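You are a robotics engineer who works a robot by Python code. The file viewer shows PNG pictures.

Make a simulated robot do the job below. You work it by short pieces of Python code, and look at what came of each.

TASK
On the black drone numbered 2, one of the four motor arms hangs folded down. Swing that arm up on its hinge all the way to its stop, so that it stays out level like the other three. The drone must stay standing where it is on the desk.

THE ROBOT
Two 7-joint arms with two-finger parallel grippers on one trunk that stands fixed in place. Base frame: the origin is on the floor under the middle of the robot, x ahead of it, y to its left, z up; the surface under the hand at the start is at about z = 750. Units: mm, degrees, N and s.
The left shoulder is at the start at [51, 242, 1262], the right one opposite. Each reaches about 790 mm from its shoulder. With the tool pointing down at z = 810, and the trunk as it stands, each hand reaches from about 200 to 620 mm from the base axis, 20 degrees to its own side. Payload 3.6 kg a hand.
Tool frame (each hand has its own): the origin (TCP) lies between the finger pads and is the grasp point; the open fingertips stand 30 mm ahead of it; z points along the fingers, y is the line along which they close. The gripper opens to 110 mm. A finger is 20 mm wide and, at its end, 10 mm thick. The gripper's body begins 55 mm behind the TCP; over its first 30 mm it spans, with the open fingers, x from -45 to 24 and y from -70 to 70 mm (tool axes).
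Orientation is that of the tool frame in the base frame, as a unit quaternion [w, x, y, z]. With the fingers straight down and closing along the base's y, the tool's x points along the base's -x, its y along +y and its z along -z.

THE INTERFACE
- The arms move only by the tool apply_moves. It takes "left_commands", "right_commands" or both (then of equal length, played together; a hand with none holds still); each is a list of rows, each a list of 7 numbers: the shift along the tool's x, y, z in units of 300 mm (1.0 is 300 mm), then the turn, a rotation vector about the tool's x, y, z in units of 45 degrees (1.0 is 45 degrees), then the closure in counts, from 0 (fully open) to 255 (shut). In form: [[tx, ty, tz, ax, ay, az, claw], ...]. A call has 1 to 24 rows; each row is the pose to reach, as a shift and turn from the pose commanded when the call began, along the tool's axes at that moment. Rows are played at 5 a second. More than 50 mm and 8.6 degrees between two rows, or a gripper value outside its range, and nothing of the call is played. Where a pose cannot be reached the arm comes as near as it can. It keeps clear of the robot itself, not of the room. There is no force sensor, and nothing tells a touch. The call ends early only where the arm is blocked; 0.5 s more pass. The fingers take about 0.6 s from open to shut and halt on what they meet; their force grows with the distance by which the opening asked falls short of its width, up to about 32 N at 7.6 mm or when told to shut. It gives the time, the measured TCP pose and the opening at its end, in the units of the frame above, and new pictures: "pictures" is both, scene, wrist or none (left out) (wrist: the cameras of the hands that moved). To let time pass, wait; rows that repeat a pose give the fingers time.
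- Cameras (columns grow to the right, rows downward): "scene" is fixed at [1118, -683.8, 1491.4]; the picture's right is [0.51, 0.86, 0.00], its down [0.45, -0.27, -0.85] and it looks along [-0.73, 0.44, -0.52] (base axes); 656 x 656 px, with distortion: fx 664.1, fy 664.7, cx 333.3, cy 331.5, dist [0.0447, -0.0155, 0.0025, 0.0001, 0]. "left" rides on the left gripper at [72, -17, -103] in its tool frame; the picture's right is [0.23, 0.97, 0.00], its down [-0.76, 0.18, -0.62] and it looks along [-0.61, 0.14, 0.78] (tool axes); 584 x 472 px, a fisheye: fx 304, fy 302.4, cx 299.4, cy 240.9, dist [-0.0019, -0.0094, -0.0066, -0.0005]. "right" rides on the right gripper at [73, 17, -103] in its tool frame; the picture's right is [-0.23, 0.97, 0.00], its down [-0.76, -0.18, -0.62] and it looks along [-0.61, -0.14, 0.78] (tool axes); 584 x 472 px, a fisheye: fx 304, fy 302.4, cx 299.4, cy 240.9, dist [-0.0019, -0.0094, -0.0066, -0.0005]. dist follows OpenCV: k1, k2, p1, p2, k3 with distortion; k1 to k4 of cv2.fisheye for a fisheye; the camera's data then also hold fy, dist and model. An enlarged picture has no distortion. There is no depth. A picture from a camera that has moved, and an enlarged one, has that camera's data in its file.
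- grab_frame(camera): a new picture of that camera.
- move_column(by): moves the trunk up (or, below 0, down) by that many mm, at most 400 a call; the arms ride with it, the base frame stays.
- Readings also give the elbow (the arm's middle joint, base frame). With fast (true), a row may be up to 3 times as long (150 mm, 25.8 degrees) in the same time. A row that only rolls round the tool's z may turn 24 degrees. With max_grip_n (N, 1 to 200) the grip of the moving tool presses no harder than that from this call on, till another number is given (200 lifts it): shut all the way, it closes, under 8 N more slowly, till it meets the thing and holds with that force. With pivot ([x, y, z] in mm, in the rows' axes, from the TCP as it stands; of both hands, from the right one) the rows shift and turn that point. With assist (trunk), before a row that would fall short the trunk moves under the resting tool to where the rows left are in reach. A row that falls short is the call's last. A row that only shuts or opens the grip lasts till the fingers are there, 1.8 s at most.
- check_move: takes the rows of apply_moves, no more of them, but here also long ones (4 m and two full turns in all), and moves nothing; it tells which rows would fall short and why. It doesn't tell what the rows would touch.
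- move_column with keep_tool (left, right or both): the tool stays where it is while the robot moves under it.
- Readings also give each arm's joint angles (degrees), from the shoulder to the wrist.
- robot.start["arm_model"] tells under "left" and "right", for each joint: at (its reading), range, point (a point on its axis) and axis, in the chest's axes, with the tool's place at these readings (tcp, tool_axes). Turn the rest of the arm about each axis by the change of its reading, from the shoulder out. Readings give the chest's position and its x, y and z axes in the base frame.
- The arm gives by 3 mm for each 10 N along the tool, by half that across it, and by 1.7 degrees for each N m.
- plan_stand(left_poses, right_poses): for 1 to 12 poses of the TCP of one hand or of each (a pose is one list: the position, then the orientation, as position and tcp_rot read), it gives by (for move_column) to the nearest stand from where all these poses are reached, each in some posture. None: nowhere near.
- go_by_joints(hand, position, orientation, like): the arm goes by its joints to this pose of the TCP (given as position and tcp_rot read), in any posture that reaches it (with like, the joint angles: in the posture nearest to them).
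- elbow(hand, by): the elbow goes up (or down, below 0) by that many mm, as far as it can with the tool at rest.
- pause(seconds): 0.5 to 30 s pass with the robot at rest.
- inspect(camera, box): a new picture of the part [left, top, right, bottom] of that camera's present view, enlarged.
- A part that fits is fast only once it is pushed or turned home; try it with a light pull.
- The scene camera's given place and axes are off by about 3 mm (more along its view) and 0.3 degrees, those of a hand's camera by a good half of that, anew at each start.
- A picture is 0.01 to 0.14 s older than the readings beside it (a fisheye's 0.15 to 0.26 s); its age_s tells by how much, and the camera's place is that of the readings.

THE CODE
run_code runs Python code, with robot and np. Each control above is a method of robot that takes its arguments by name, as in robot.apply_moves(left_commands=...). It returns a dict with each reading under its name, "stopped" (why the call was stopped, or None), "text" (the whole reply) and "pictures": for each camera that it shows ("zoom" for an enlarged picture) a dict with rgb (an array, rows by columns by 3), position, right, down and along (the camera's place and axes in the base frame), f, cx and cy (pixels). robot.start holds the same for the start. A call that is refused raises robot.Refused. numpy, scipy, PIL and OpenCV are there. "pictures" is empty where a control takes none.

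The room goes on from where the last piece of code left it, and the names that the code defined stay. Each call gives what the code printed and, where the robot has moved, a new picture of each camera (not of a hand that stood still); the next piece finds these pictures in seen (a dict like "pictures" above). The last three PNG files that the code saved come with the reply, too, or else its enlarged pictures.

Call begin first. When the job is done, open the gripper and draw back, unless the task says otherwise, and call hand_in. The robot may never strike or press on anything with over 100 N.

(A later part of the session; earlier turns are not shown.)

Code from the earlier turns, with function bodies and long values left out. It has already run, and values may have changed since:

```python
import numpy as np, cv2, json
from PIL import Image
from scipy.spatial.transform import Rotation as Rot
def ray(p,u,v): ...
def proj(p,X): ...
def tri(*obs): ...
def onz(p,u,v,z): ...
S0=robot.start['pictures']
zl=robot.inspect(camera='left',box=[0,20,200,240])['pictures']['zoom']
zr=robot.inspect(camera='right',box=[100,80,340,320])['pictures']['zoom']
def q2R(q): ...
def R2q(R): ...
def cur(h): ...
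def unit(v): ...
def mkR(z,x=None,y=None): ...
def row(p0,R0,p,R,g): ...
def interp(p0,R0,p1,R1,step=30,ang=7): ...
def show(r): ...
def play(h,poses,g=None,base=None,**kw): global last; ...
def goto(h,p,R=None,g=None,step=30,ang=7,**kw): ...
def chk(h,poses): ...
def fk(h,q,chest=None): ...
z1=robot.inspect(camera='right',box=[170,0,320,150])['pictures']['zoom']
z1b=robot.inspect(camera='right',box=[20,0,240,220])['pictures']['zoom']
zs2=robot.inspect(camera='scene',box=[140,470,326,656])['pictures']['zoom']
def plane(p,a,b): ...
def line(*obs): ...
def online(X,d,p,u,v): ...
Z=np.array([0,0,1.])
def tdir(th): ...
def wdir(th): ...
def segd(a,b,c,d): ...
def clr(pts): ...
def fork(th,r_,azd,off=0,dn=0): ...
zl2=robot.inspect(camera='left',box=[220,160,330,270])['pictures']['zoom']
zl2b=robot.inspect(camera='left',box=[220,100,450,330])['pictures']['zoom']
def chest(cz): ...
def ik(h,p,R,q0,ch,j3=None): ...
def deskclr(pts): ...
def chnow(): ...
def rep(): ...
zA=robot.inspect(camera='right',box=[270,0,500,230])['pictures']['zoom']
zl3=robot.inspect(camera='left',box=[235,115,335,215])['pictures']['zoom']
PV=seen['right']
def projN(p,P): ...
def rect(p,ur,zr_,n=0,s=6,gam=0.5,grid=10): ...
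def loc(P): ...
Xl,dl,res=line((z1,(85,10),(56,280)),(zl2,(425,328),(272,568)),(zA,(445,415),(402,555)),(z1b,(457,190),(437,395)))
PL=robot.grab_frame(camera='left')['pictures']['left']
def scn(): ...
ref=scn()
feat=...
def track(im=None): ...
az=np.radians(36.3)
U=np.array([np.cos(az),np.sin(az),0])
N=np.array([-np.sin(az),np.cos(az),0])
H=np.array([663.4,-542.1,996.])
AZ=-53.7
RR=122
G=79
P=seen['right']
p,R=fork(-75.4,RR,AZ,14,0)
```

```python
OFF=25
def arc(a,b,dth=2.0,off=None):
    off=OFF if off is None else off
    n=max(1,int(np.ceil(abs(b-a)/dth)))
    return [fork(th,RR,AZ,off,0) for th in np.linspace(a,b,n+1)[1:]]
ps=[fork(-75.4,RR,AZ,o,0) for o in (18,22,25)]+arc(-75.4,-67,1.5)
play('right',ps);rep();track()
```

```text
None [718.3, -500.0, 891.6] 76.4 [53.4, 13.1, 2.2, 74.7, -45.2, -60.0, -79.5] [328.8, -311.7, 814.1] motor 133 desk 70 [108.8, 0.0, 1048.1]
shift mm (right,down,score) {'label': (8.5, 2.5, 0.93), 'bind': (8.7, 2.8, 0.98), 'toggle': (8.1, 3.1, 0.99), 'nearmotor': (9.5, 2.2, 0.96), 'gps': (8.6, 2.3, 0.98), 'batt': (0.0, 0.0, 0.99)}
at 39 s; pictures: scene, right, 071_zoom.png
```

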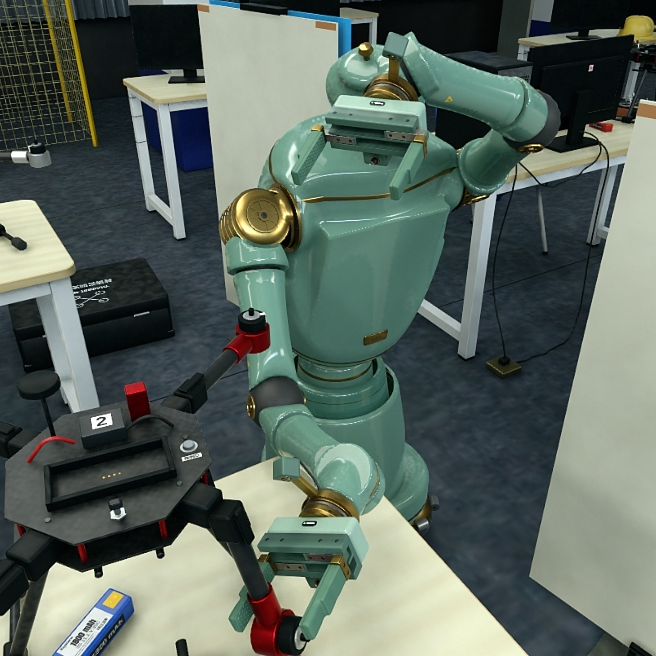

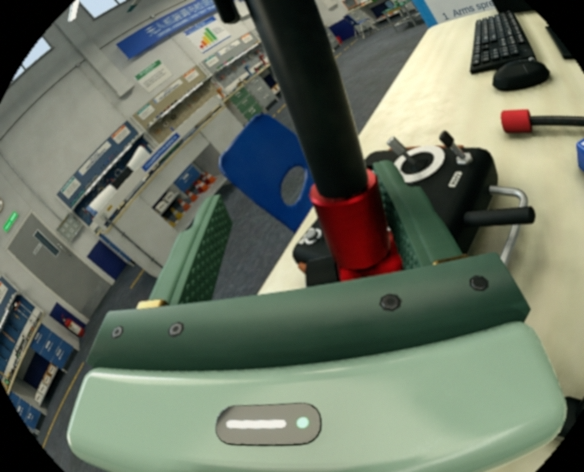

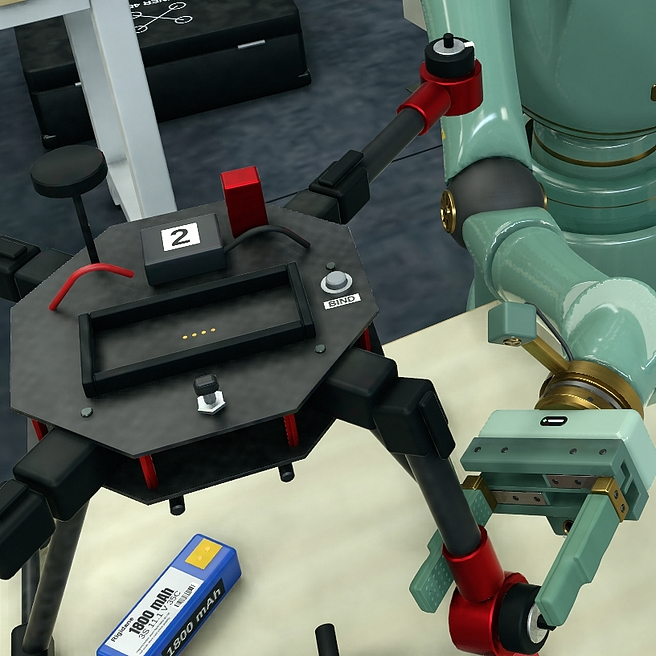

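```python
PR=seen['right']
zl4=robot.inspect(camera='left',box=[235,115,335,215])['pictures']['zoom']
zs4=robot.inspect(camera='scene',box=[140,470,326,656])['pictures']['zoom']
zr4=robot.inspect(camera='right',box=[170,0,460,290])['pictures']['zoom']
Image.fromarray(rect(PR,(-40,120),(830,1000),0,4,grid=10)).save('a.png')
Image.fromarray(np.hstack([rect(zs2,(-40,110),(810,1040),0,3,grid=10),rect(zs4,(-40,110),(810,1040),0,3,grid=10)])).save('b.png')
Image.fromarray(np.hstack([rect(zl3,(-40,110),(810,1040),0,3,grid=10),rect(zl4,(-40,110),(810,1040),0,3,grid=10)])).save('c.png')
```

```text
at 39 s; pictures: a.png, b.png, c.png
```

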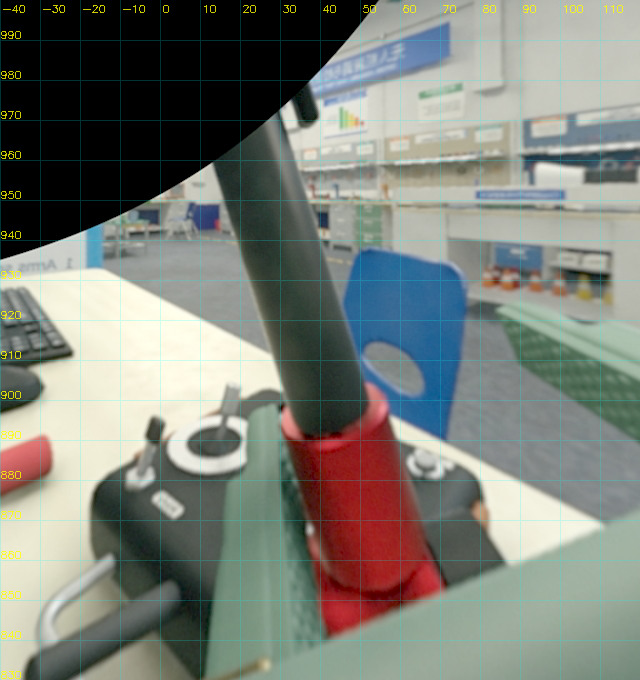

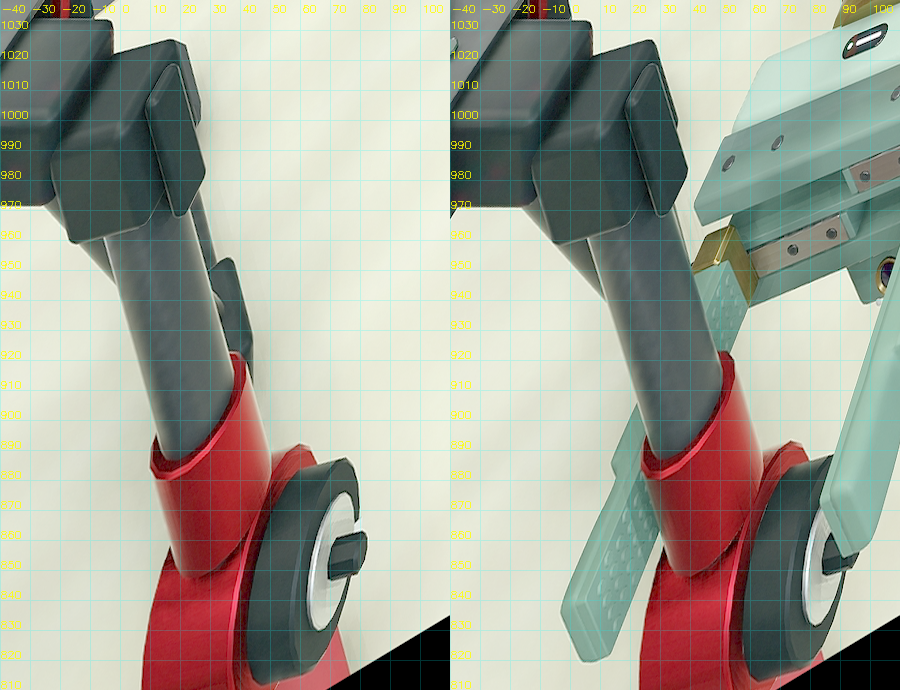

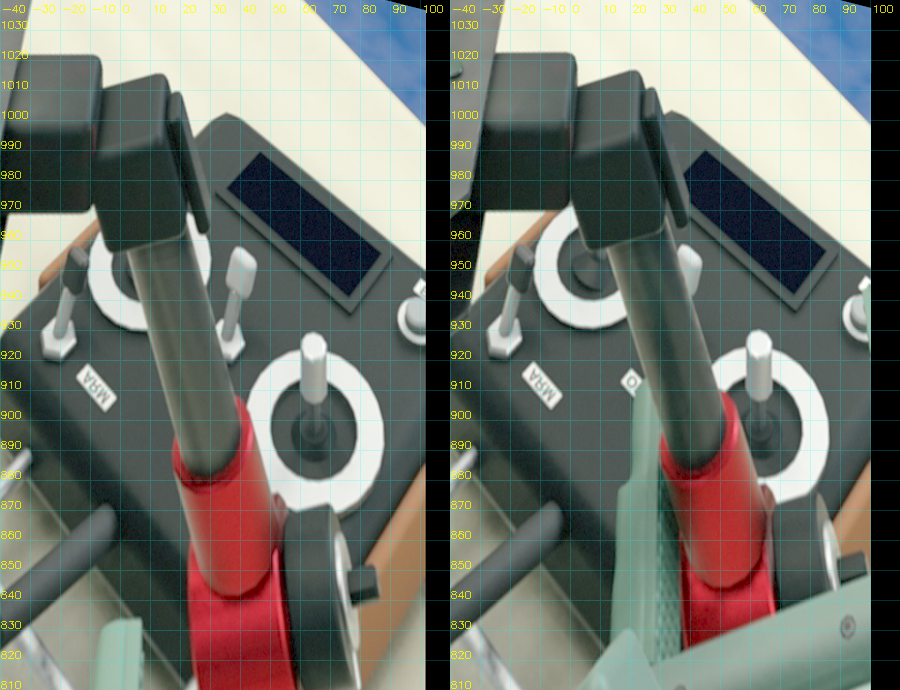

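```python
H0=H.copy();H=H0+U*11
TH=-73.5
p,R=fork(TH,RR,AZ,18,0)
goto('right',p,R,step=5,ang=3)
p,R=fork(TH,RR,AZ,0,0)
goto('right',p,R,step=6);rep()
r=play('right',[(p,R)]*2,g=160);rep();track()
PR=robot.grab_frame(camera='right')['pictures']['right']
im=rect(PR,(-40,80),(840,990),0,5,grid=10)
def mark(im,r_,w,ur=-40,zt=990,s=5):
    P=r_*tdir(TH)+w*wdir(TH);cv2.circle(im,(int((P@U-ur)*s),int((zt-H[2]-P[2])*s)),2,(0,255,0),-1)
for r_ in range(40,104,10):
    for w in(-10,10): mark(im,r_,w)
for r_ in (112,122,132):
    for w in(-13,13): mark(im,r_,w)
Image.fromarray(im).save('a.png')
```

```text
None [699.4, -516.4, 878.9] 75.9 [49.1, 15.6, 2.4, 78.2, -43.7, -60.2, -84.1] [310.1, -325.3, 804.1] motor 135 desk 63 [108.7, 0.4, 1048.1]
None [699.1, -514.1, 880.5] 41.0 [49.2, 15.6, 2.4, 78.4, -42.6, -60.1, -85.3] [307.9, -328.5, 803.5] motor 134 desk 64 [108.7, 0.4, 1048.2]
shift mm (right,down,score) {'label': (8.6, 2.8, 0.93), 'bind': (9.3, 3.1, 0.94), 'toggle': (8.5, 3.4, 0.94), 'nearmotor': (10.2, 2.5, 0.94), 'gps': (9.6, 2.3, 0.96), 'batt': (0.0, 0.0, 0.98)}
at 42 s; pictures: scene, right, a.png
```

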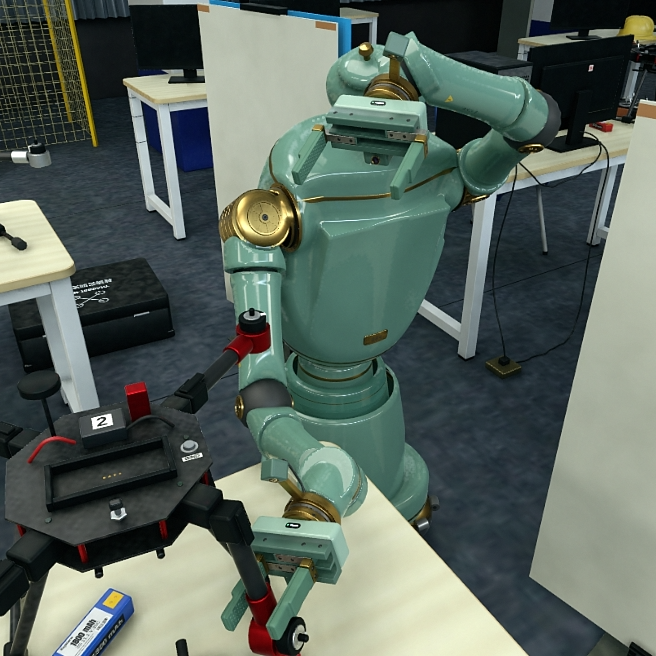

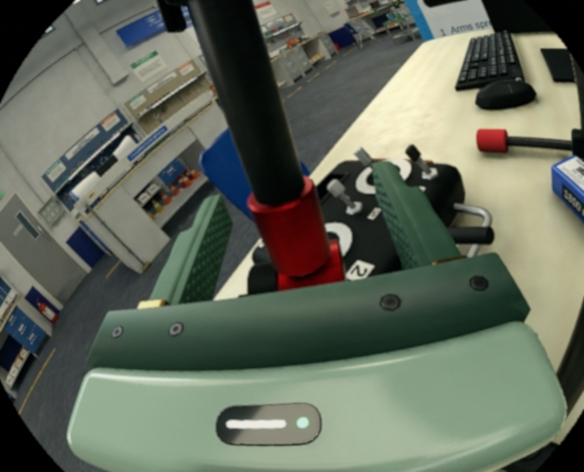

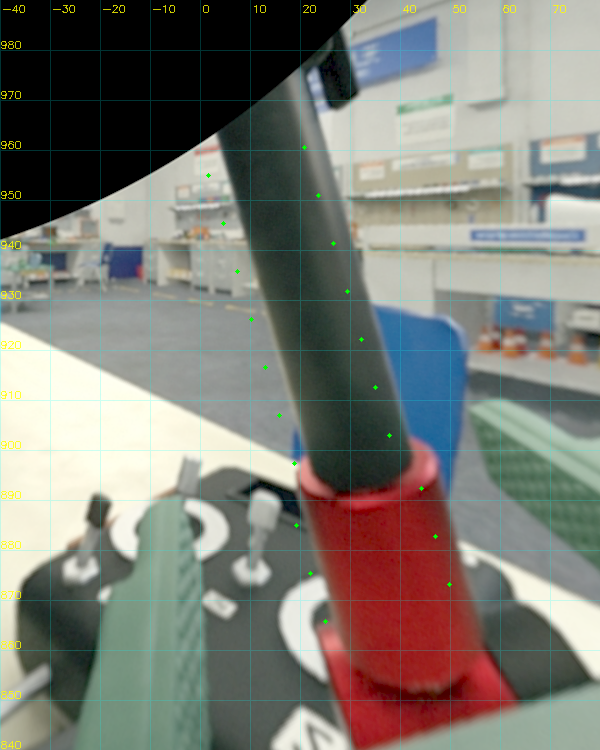

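```python
r=robot.pause(seconds=0.7);last=r;rep();track()
PR=robot.grab_frame(camera='right')['pictures']['right']
im=rect(PR,(-40,80),(840,990),0,5,grid=10)
for r_ in range(40,104,10):
    for w in(-10,10): mark(im,r_,w)
for r_ in (112,122,132):
    for w in(-13,13): mark(im,r_,w)
Image.fromarray(im).save('a.png')
zs5=robot.inspect(camera='scene',box=[180,510,326,656])['pictures']['zoom'];Image.fromarray(zs5['rgb']).save('b.png')
zr5=robot.inspect(camera='right',box=[200,120,400,320])['pictures']['zoom'];Image.fromarray(zr5['rgb']).save('c.png')
```

```text
None [699.0, -514.3, 880.3] 41.0 [49.2, 15.7, 2.4, 78.4, -42.6, -60.1, -85.3] [309.1, -326.4, 806.3] motor 134 desk 64 [108.7, 0.4, 1048.1]
shift mm (right,down,score) {'label': (8.6, 2.8, 0.93), 'bind': (9.3, 3.0, 0.94), 'toggle': (8.5, 3.4, 0.95), 'nearmotor': (10.2, 2.4, 0.95), 'gps': (9.5, 2.2, 0.98), 'batt': (-0.0, 0.0, 0.99)}
at 43 s; pictures: scene, a.png, b.png, c.png
```

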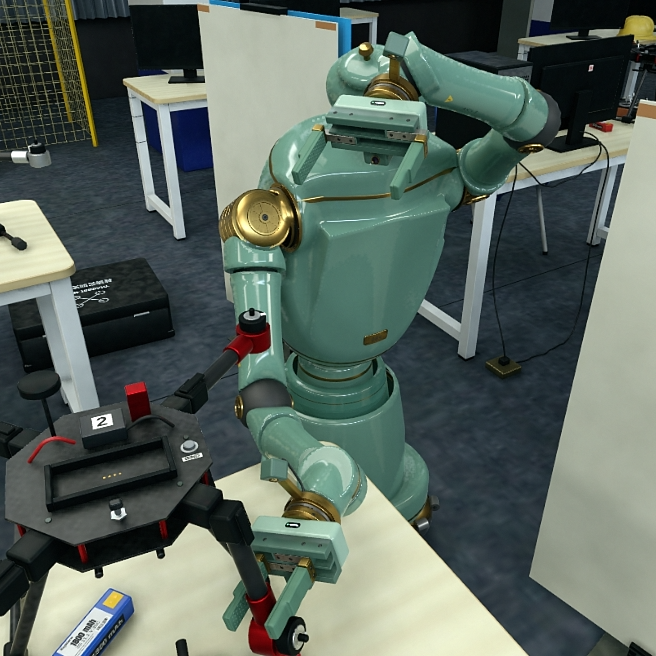

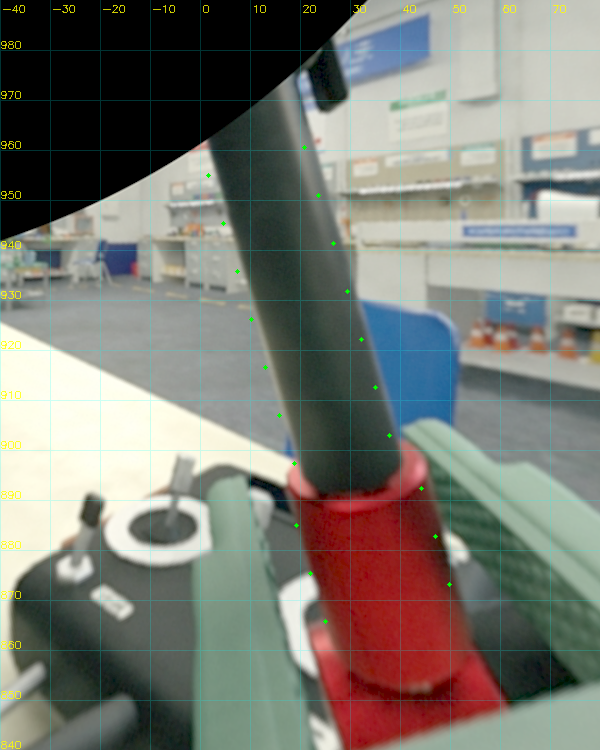

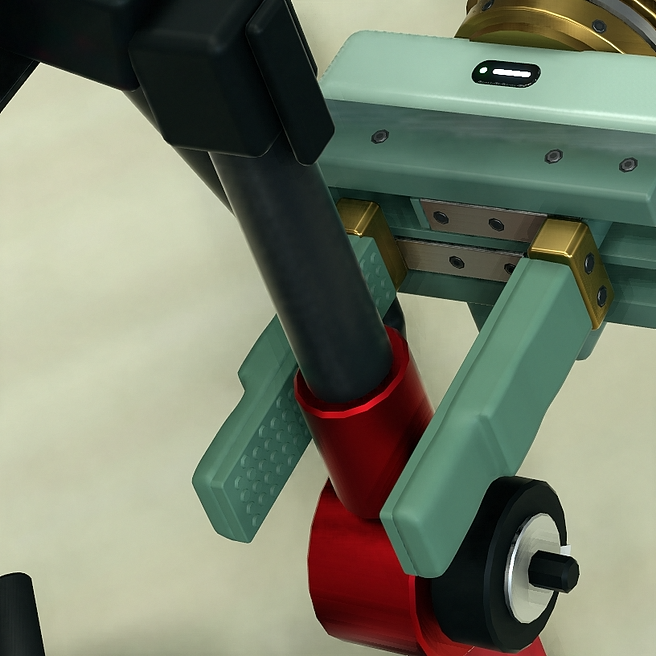

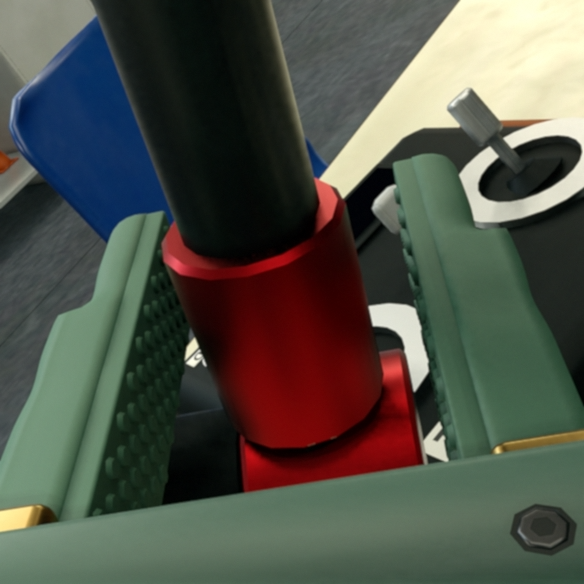

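```python
H=H0+U*12
p,R=fork(TH,RR,AZ,0,0)
play('right',[(p,R)]*2,g=175)
CMD=(p,R)
def cplay(ps,g=None):
    global CMD
    r=play('right',ps,g=g,base=CMD);CMD=ps[-1]
    p,R=cur('right');e=p-CMD[0];rv=np.degrees(Rot.from_matrix(R@CMD[1].T).as_rotvec())
    print('meas-cmd u,n,z',np.array([e@U,e@N,e[2]]),'rot about (u,-n,z)',np.array([rv@U,-rv@N,rv[2]]),'open',last['right_opening'])
    return r
for g in (190,200,255): cplay([CMD]*2,g=g)
track()
ps=[]
for s in np.linspace(0,10.5,8)[1:]: ps.append((p-U*s,R))
cplay(ps);H=H0+U*1.5
rep();track()
```

```text
meas-cmd u,n,z [-0.65  0.46 -1.32] rot about (u,-n,z) [-0.11  0.05  0.08] open 28.3
meas-cmd u,n,z [-0.65  0.46 -1.52] rot about (u,-n,z) [-0.05  0.    0.12] open 27.8
meas-cmd u,n,z [-0.57  0.4  -1.52] rot about (u,-n,z) [-0.21 -0.17 -0.01] open 27.7
shift mm (right,down,score) {'label': (8.6, 2.8, 0.94), 'bind': (9.3, 3.0, 0.94), 'toggle': (8.5, 3.4, 0.95), 'nearmotor': (10.3, 2.5, 0.94), 'gps': (9.5, 2.3, 0.98), 'batt': (-0.0, 0.0, 0.99)}
meas-cmd u,n,z [ 2.24  1.08 -0.92] rot about (u,-n,z) [-0.48 -0.69  0.1 ] open 27.5
None [693.7, -518.5, 878.1] 27.5 [47.8, 16.6, 2.4, 79.3, -42.9, -59.5, -85.1] [302.0, -332.4, 801.4] motor 135 desk 62 [109.0, 0.6, 1048.1]
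shift mm (right,down,score) {'label': (2.7, 0.9, 0.92), 'bind': (3.1, 1.0, 0.93), 'toggle': (3.0, 1.1, 0.99), 'nearmotor': (3.2, 0.9, 0.96), 'gps': (2.4, 1.1, 0.98), 'batt': (-0.0, 0.0, 0.99)}
at 47 s; pictures: scene, right, 092_zoom.png, 094_zoom.png
```

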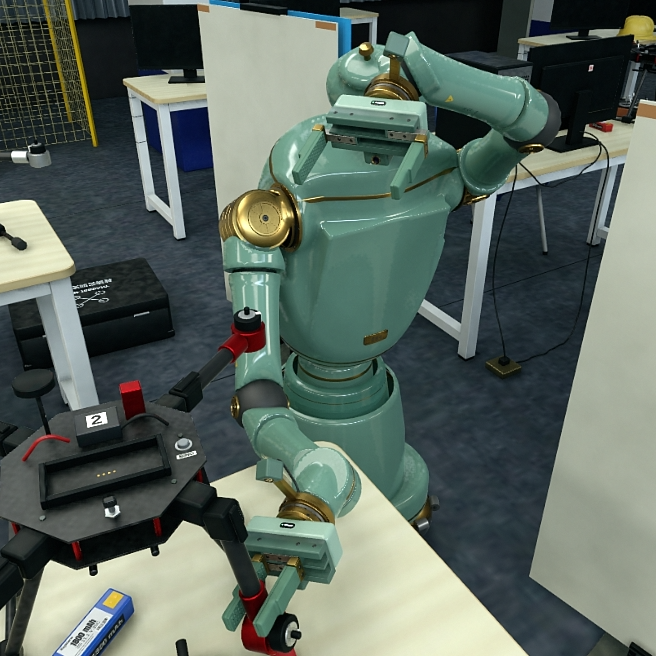

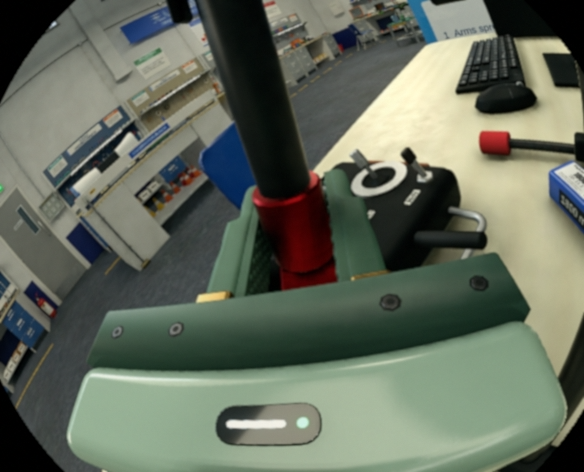

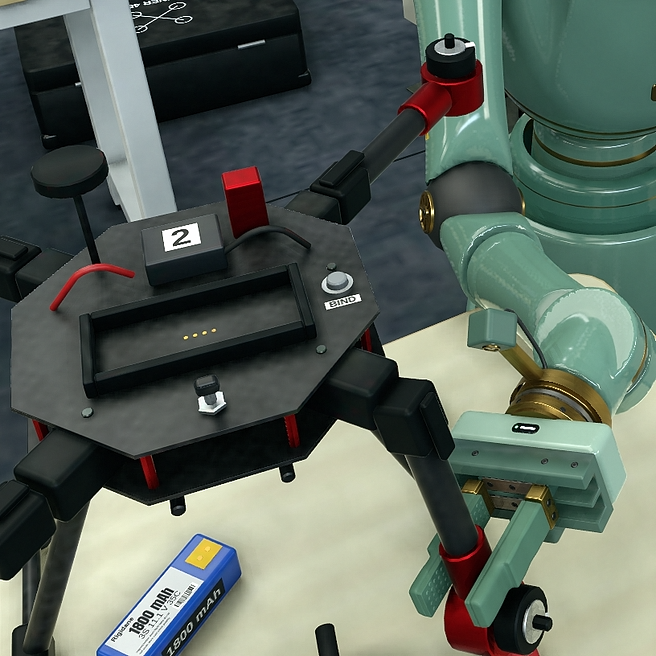

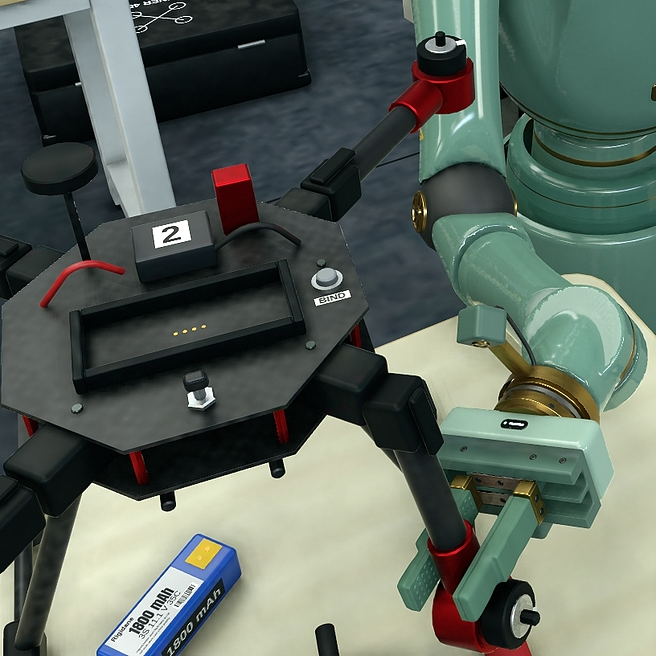

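```python
OFF=0
def tubeang():
    P=robot.grab_frame(camera='right')['pictures']['right'];return P
cplay(arc(TH,-67.5,1.0));TH=-67.5
rep();track()
```

```text
meas-cmd u,n,z [ 0.29  0.12 -2.39] rot about (u,-n,z) [-0.45 -1.24 -0.15] open 27.7
None [702.4, -513.3, 880.9] 27.7 [49.8, 14.9, 2.9, 77.5, -44.9, -59.0, -80.0] [311.9, -321.5, 806.5] motor 135 desk 64 [108.6, 0.4, 1048.3]
shift mm (right,down,score) {'label': (2.4, 1.1, 0.97), 'bind': (2.7, 1.2, 0.94), 'toggle': (2.2, 1.4, 0.96), 'nearmotor': (3.5, 1.2, 0.93), 'gps': (3.4, 0.6, 0.98), 'batt': (-0.0, 0.0, 0.99)}
at 49 s; pictures: scene, right, 097_zoom.png
```

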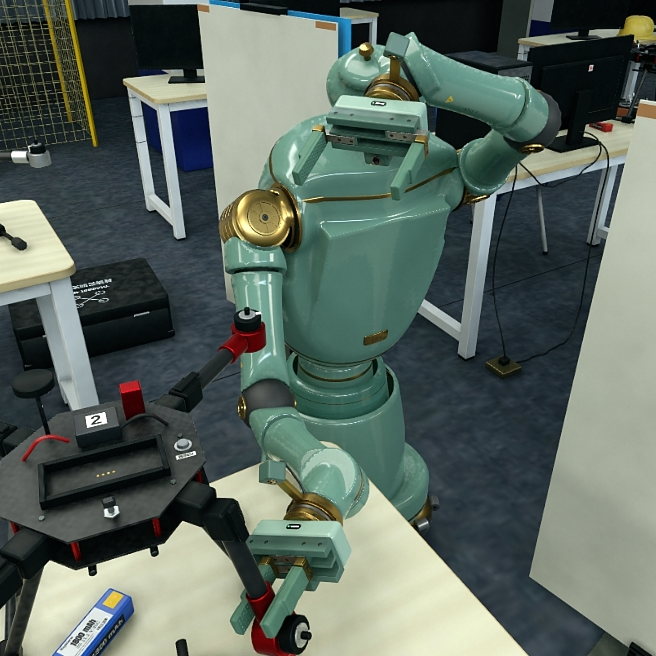

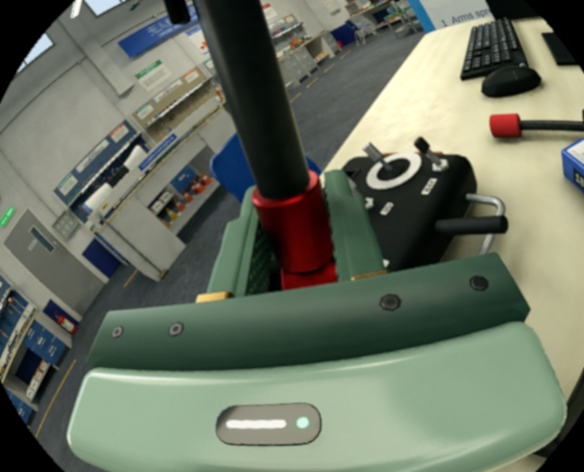

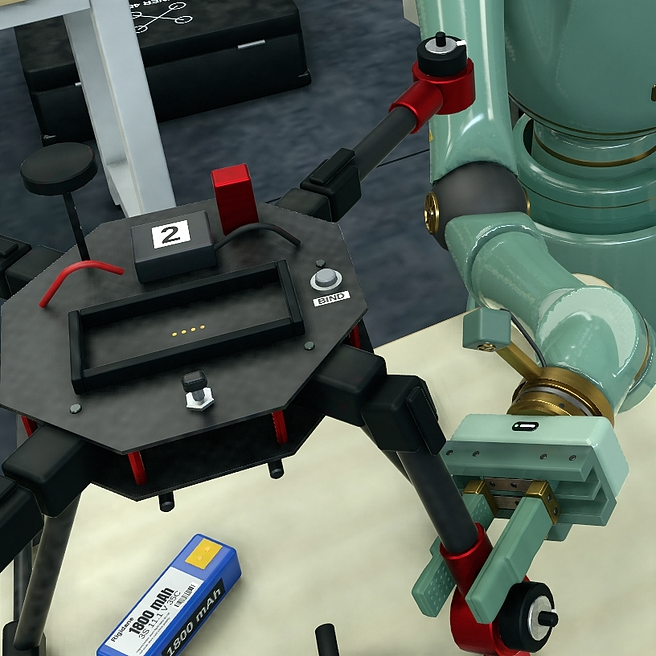

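```python
import io,contextlib
def track2():
    b=io.StringIO()
    with contextlib.redirect_stdout(b): track()
    s=b.getvalue();print(s.strip());d=eval(s[s.index('{'):])
    return max(np.hypot(*d[k][:2]) for k in('label','bind','toggle','gps'))
for th in (-60,-52,-44):
    r=cplay(arc(TH,th,1.0));TH=th;rep()
    if r['stopped'] or track2()>6: break
```

```text
meas-cmd u,n,z [ 2.61 -0.55 -0.84] rot about (u,-n,z) [-0.52 -0.17 -0.02] open 27.6
None [716.2, -504.0, 889.5] 27.6 [52.4, 12.6, 3.7, 75.3, -47.3, -58.1, -72.6] [325.3, -311.1, 812.4] motor 136 desk 67 [108.6, 0.2, 1048.3]
shift mm (right,down,score) {'label': (0.7, -0.4, 0.94), 'bind': (0.5, -0.4, 0.95), 'toggle': (0.2, -0.5, 0.97), 'nearmotor': (1.2, 0.6, 0.94), 'gps': (0.6, -0.5, 0.99), 'batt': (-0.0, 0.0, 1.0)}
meas-cmd u,n,z [-0.64 -0.96 -1.66] rot about (u,-n,z) [-0.31 -0.05 -0.3 ] open 27.4
None [725.2, -497.9, 898.2] 27.4 [55.4, 10.5, 4.7, 72.7, -49.7, -57.7, -65.2] [338.4, -302.1, 820.1] motor 135 desk 72 [108.5, 0.4, 1048.4]
shift mm (right,down,score) {'label': (-1.2, 0.1, 0.97), 'bind': (-1.5, 0.5, 0.94), 'toggle': (-1.9, 0.4, 0.96), 'nearmotor': (-0.2, 0.7, 0.98), 'gps': (-1.3, -0.0, 0.99), 'batt': (-0.0, 0.0, 0.99)}
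meas-cmd u,n,z [ 0.77 -0.24 -0.15] rot about (u,-n,z) [-0.4  -0.07 -0.15] open 27.4
None [736.1, -489.0, 911.1] 27.4 [58.0, 8.6, 5.6, 71.1, -51.4, -57.3, -58.6] [350.3, -288.2, 828.4] motor 134 desk 78 [108.3, 0.4, 1048.4]
shift mm (right,down,score) {'label': (-1.1, -0.4, 0.95), 'bind': (-1.3, -0.5, 0.95), 'toggle': (-1.2, -0.5, 0.97), 'nearmotor': (-1.4, -0.0, 0.99), 'gps': (-0.8, -0.6, 0.98), 'batt': (-0.0, 0.0, 0.99)}
at 55 s; pictures: scene, right, 100_zoom.png, 102_zoom.png, 104_zoom.png
```

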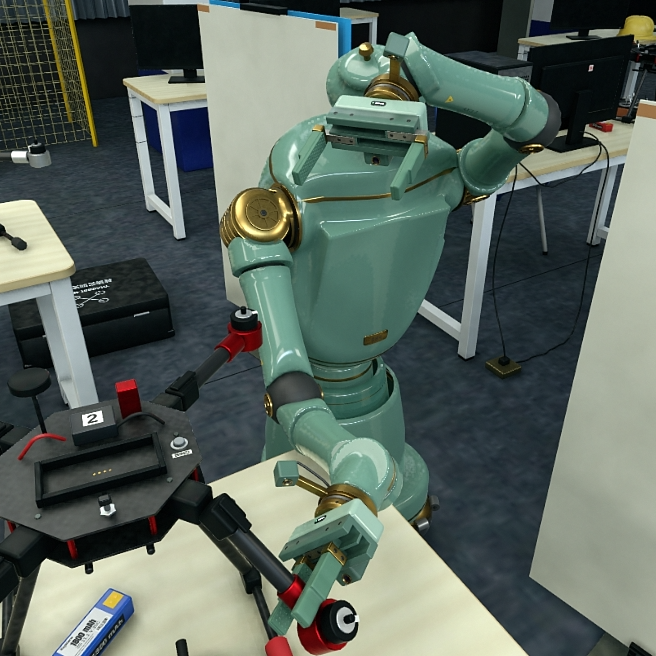

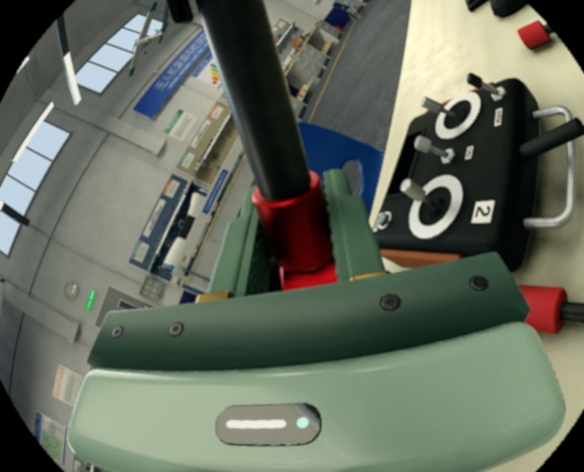

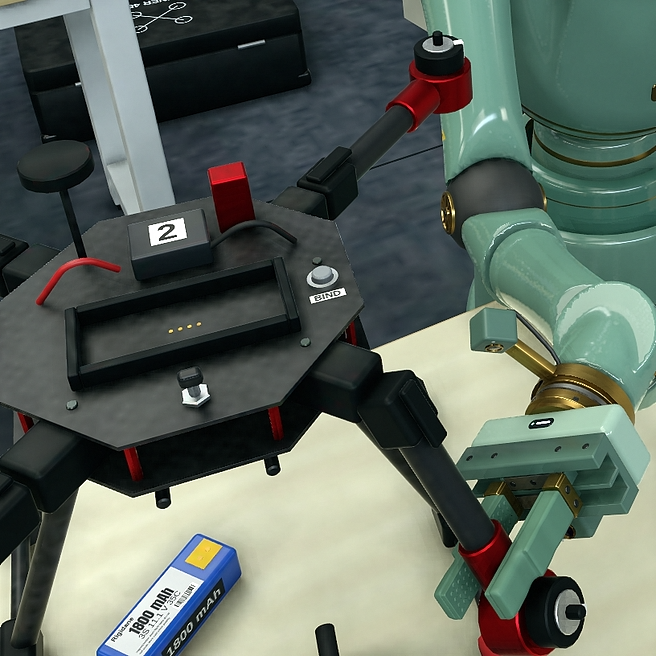

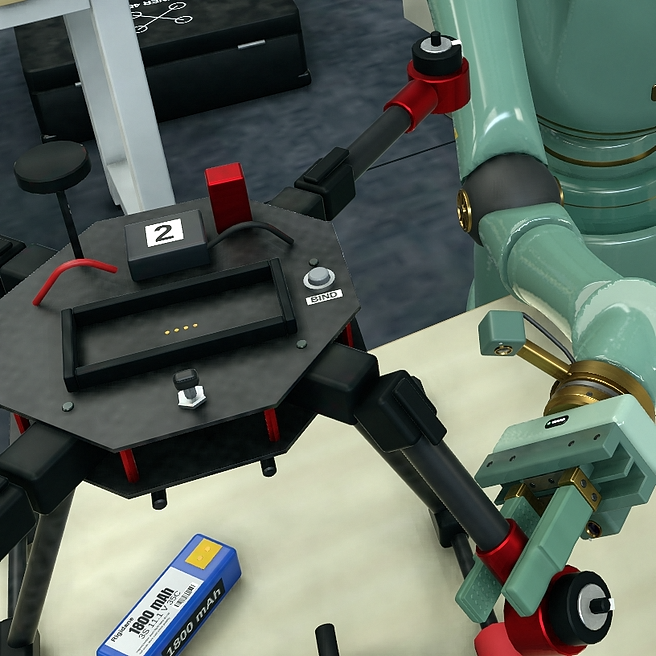

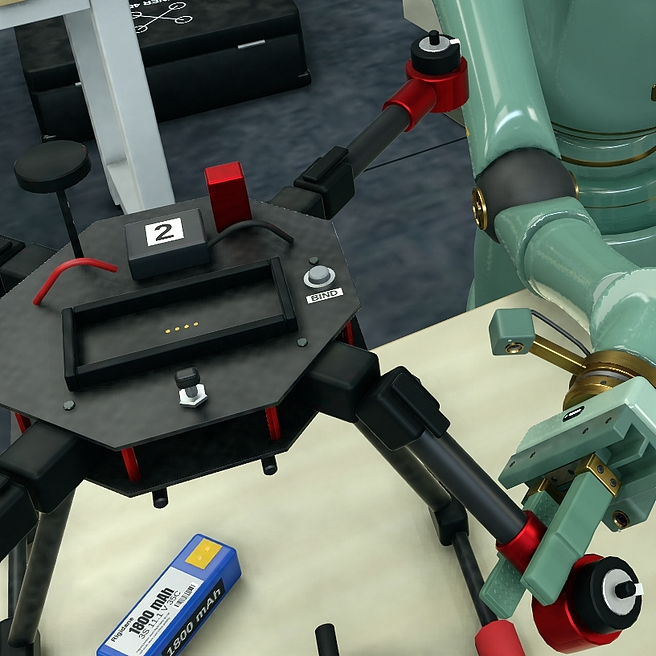

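```python
H=H0+U*2.5
for th in (-34,-23,-12):
    r=cplay(arc(TH,th,1.3));TH=th;rep()
    if r['stopped'] or track2()>5: break
```

```text
meas-cmd u,n,z [ 0.37 -0.97  0.62] rot about (u,-n,z) [-0.14 -0.11 -0.24] open 27.6
None [747.8, -481.3, 928.4] 27.6 [61.4, 6.6, 6.9, 68.7, -53.3, -57.0, -50.3] [366.0, -280.9, 839.2] motor 132 desk 89 [108.2, 0.6, 1048.4]
shift mm (right,down,score) {'label': (-1.1, -0.4, 0.93), 'bind': (-1.4, -0.4, 0.9), 'toggle': (-1.4, -0.4, 0.98), 'nearmotor': (-1.4, 0.1, 0.98), 'gps': (-0.8, -0.6, 0.98), 'batt': (-0.0, 0.0, 0.99)}
meas-cmd u,n,z [1.35 1.04 0.37] rot about (u,-n,z) [-0.41 -0.14 -0.05] open 27.6
None [756.4, -472.5, 948.7] 27.6 [64.9, 4.7, 8.4, 67.1, -54.8, -56.6, -41.6] [373.9, -265.5, 856.7] motor 128 desk 103 [108.2, 0.3, 1048.3]
shift mm (right,down,score) {'label': (-1.2, -0.5, 0.97), 'bind': (-1.4, -0.5, 0.95), 'toggle': (-1.3, -0.5, 0.98), 'nearmotor': (-1.6, -0.0, 0.99), 'gps': (-1.0, -0.5, 0.99), 'batt': (-0.0, 0.0, 0.99)}
meas-cmd u,n,z [0.97 0.12 0.67] rot about (u,-n,z) [-0.37 -0.51 -0.19] open 27.6
None [762.3, -469.3, 971.3] 27.6 [67.8, 3.0, 10.2, 66.6, -55.5, -56.4, -34.2] [387.2, -264.7, 869.1] motor 125 desk 115 [108.6, 0.4, 1048.2]
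shift mm (right,down,score) {'label': (-1.7, -0.5, 0.98), 'bind': (-1.8, -0.6, 0.98), 'toggle': (-1.6, -0.6, 0.97), 'nearmotor': (-2.0, -0.1, 0.98), 'gps': (-1.5, -0.5, 0.98), 'batt': (-0.0, 0.0, 1.0)}
at 61 s; pictures: scene, right, 107_zoom.png, 109_zoom.png, 111_zoom.png
```

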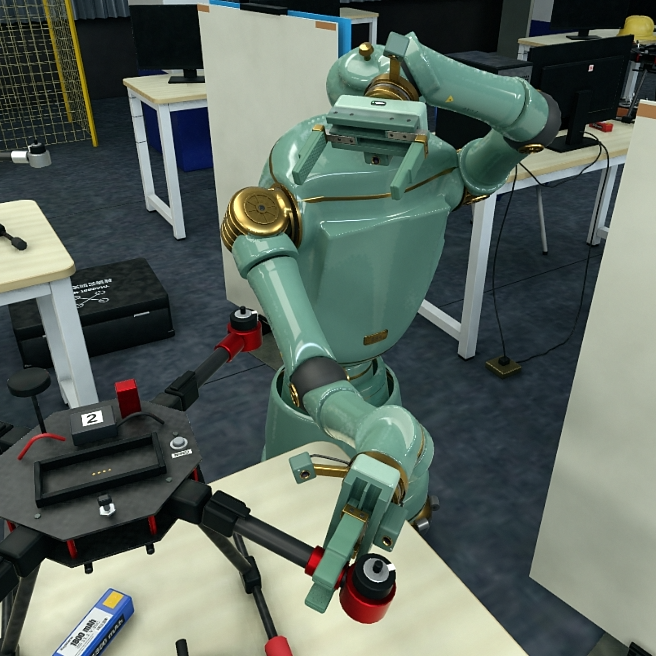

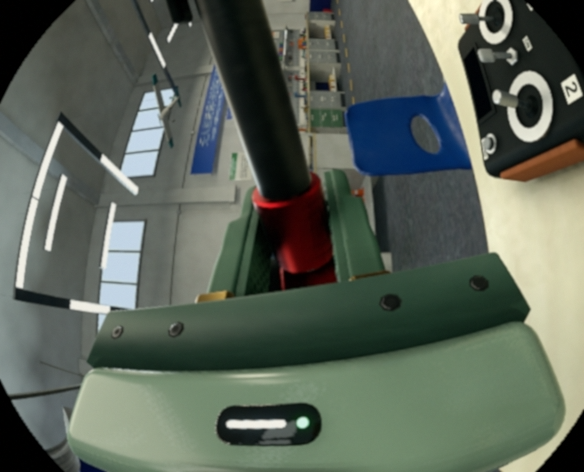

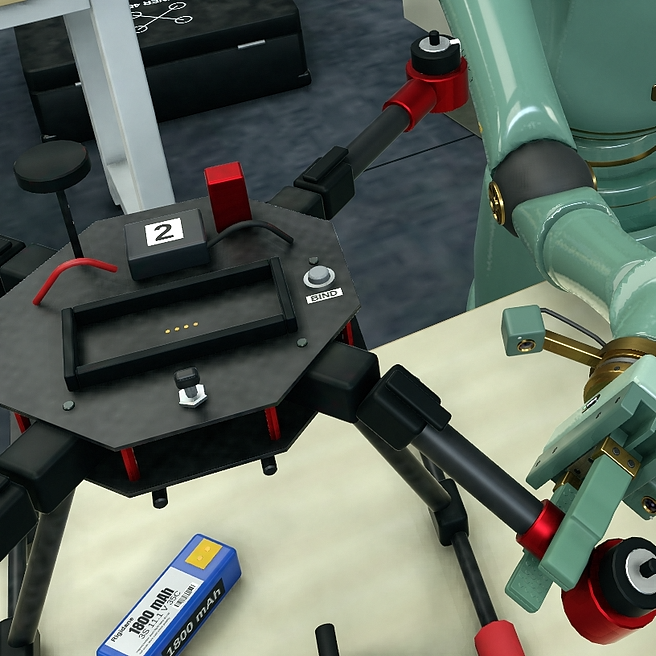

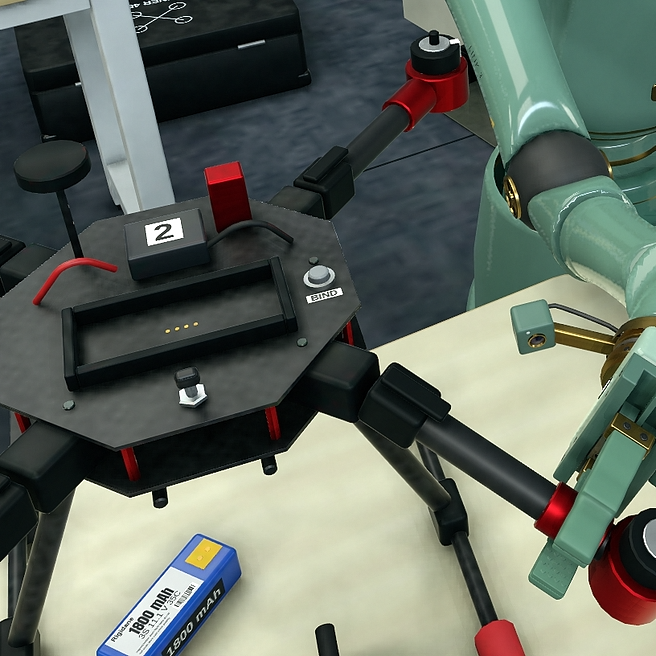

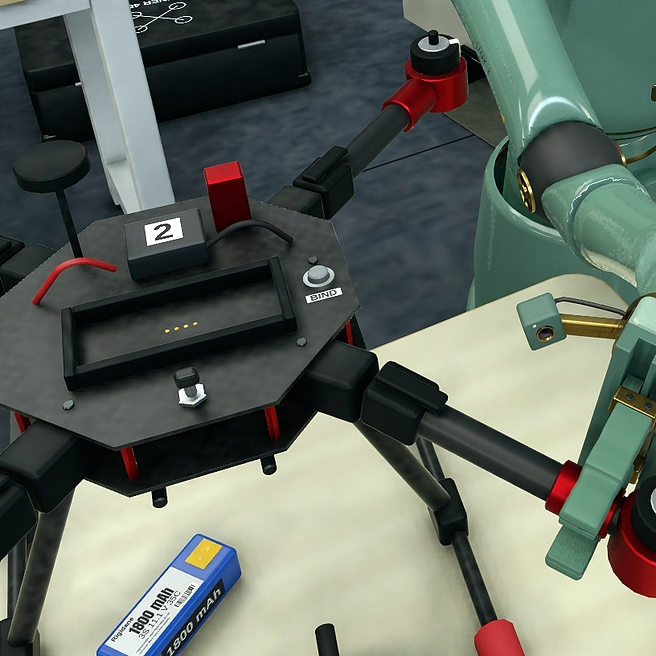

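```python
H=H0+U*3
for th in (-9,-6,-3,0):
    r=cplay(arc(TH,th,0.8));TH=th;print(th,last['right_position'])
    if r['stopped'] or track2()>4.5: break
zl6=robot.inspect(camera='left',box=[185,95,335,245])['pictures']['zoom']
zs6=robot.inspect(camera='scene',box=[160,420,410,656])['pictures']['zoom']
```

```text
meas-cmd u,n,z [1.51 0.24 0.79] rot about (u,-n,z) [-0.32 -0.49 -0.23] open 27.6
-9 [764.0, -467.9, 977.7]
shift mm (right,down,score) {'label': (-1.7, -0.5, 0.99), 'bind': (-1.8, -0.6, 0.98), 'toggle': (-1.6, -0.6, 0.97), 'nearmotor': (-2.1, -0.1, 0.98), 'gps': (-1.6, -0.5, 0.99), 'batt': (-0.0, 0.0, 1.0)}
meas-cmd u,n,z [ 1.81 -1.09  2.05] rot about (u,-n,z) [-0.31 -0.4  -0.34] open 27.6
-6 [765.7, -468.3, 985.3]
shift mm (right,down,score) {'label': (-1.8, -0.6, 0.99), 'bind': (-1.8, -0.6, 0.97), 'toggle': (-1.6, -0.7, 0.97), 'nearmotor': (-2.1, -0.1, 0.98), 'gps': (-1.6, -0.5, 0.99), 'batt': (0.0, 0.0, 0.99)}
meas-cmd u,n,z [1.88 1.22 1.68] rot about (u,-n,z) [-0.2  -0.56 -0.27] open 27.6
-3 [764.8, -466.1, 991.3]
shift mm (right,down,score) {'label': (-1.8, -0.6, 0.99), 'bind': (-1.8, -0.7, 0.97), 'toggle': (-1.6, -0.7, 0.96), 'nearmotor': (-2.1, -0.1, 0.98), 'gps': (-1.6, -0.5, 0.98), 'batt': (0.0, 0.0, 1.0)}
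meas-cmd u,n,z [ 0.63 -0.09  1.7 ] rot about (u,-n,z) [-0.36 -0.72 -0.3 ] open 27.6
0 [764.7, -467.8, 997.7]
shift mm (right,down,score) {'label': (-1.8, -0.6, 0.99), 'bind': (-1.8, -0.7, 0.97), 'toggle': (-1.6, -0.7, 0.96), 'nearmotor': (-2.1, -0.1, 0.98), 'gps': (-1.6, -0.5, 0.99), 'batt': (0.0, 0.0, 1.0)}
at 66 s; pictures: scene, right, 120_zoom.png, 121_zoom.png, 122_zoom.png
```

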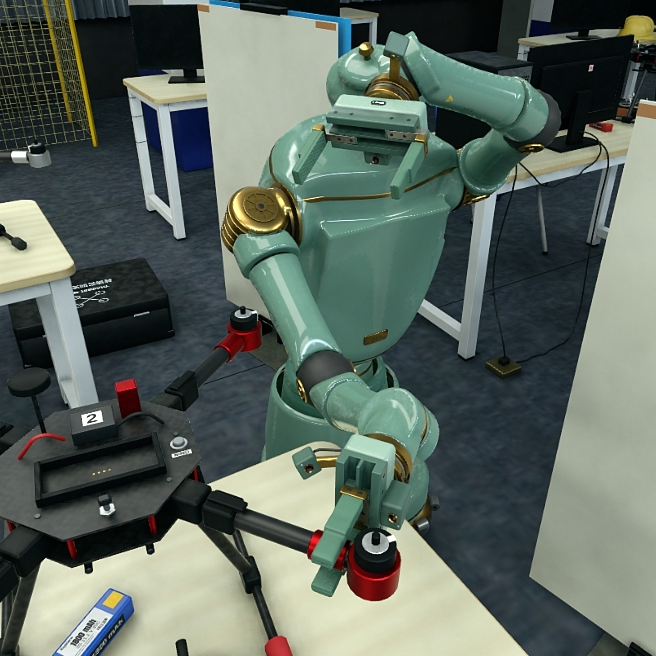

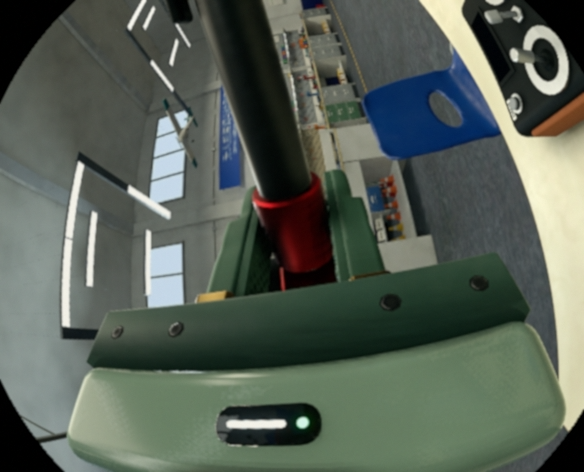

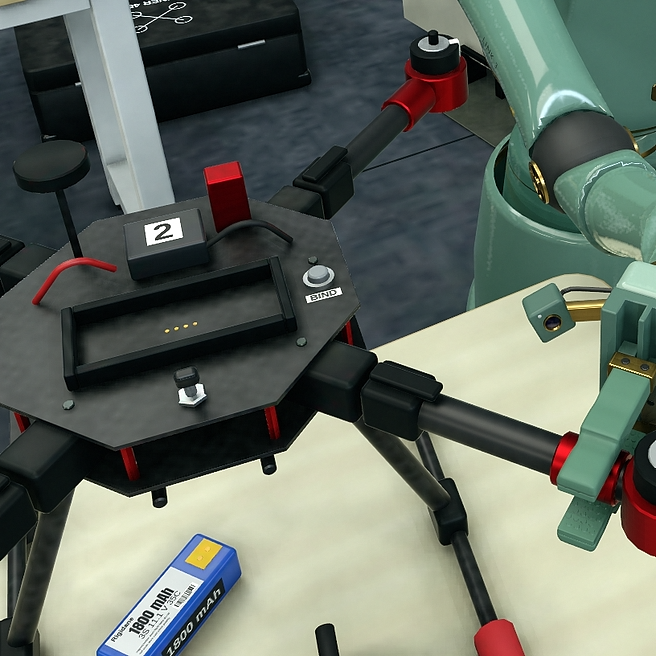

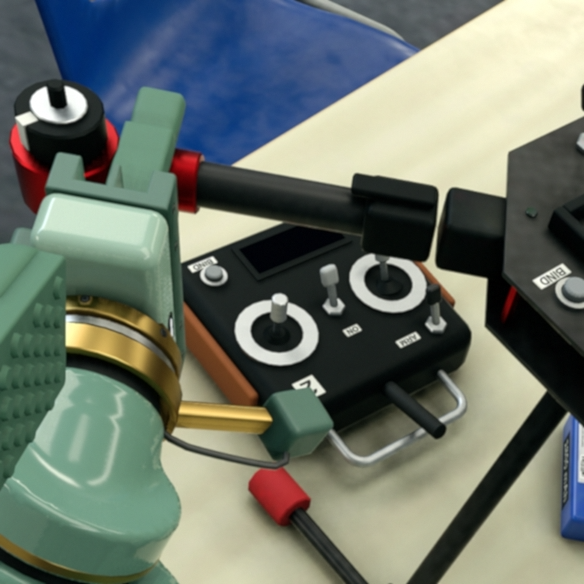

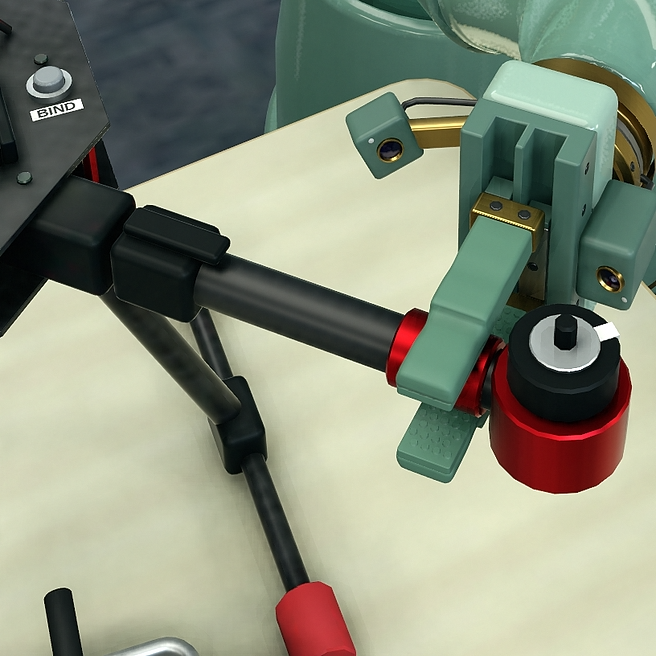

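```python
def motor_top():
    im=robot.inspect(camera='scene',box=[160,420,410,656])['pictures']['zoom']
    a=cv2.cvtColor(zs6['rgb'],cv2.COLOR_RGB2GRAY).astype('f4');b=cv2.cvtColor(im['rgb'],cv2.COLOR_RGB2GRAY).astype('f4')
    out=[]
    for x,y in ((566,340),(50,95)):
        w=25;s=min(40,x-w)
        m=cv2.matchTemplate(b[y-w-s:y+w+s,x-w-s:x+w+s],a[y-w:y+w,x-w:x+w],cv2.TM_CCOEFF_NORMED);j,i=np.unravel_index(m.argmax(),m.shape)
        out.append((int(i-s),int(j-s),round(float(m.max()),2)))
    print('motor, bind px shift',out)
for th in (1.5,3.0):
    r=cplay(arc(TH,th,0.5));TH=th;print(th,last['right_position'])
    t=track2();motor_top()
    if r['stopped'] or t>3.5: break
```

```text
meas-cmd u,n,z [ 2.27  0.23 -0.29] rot about (u,-n,z) [-0.27 -0.91 -0.38] open 27.6
1.5 [765.8, -466.6, 998.9]
shift mm (right,down,score) {'label': (-1.8, -0.6, 0.99), 'bind': (-1.8, -0.7, 0.97), 'toggle': (-1.6, -0.7, 0.96), 'nearmotor': (-2.2, -0.1, 0.98), 'gps': (-1.6, -0.5, 0.98), 'batt': (0.0, 0.0, 1.0)}
motor, bind px shift [(-1, -7, 0.96), (0, 0, 1.0)]
meas-cmd u,n,z [ 0.43 -1.43 -1.18] rot about (u,-n,z) [-0.45 -1.1  -0.21] open 27.9
3.0 [765.2, -469.1, 1001.2]
shift mm (right,down,score) {'label': (-2.6, -1.3, 0.94), 'bind': (-2.9, -1.3, 0.96), 'toggle': (-2.9, -1.5, 0.99), 'nearmotor': (-2.2, -0.1, 0.98), 'gps': (-1.7, -1.7, 0.98), 'batt': (0.0, 0.0, 1.0)}
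motor, bind px shift [(-6, -11, 0.96), (-3, -2, 0.89)]
at 68 s; pictures: scene, right, 126_zoom.png, 128_zoom.png, 129_zoom.png
```

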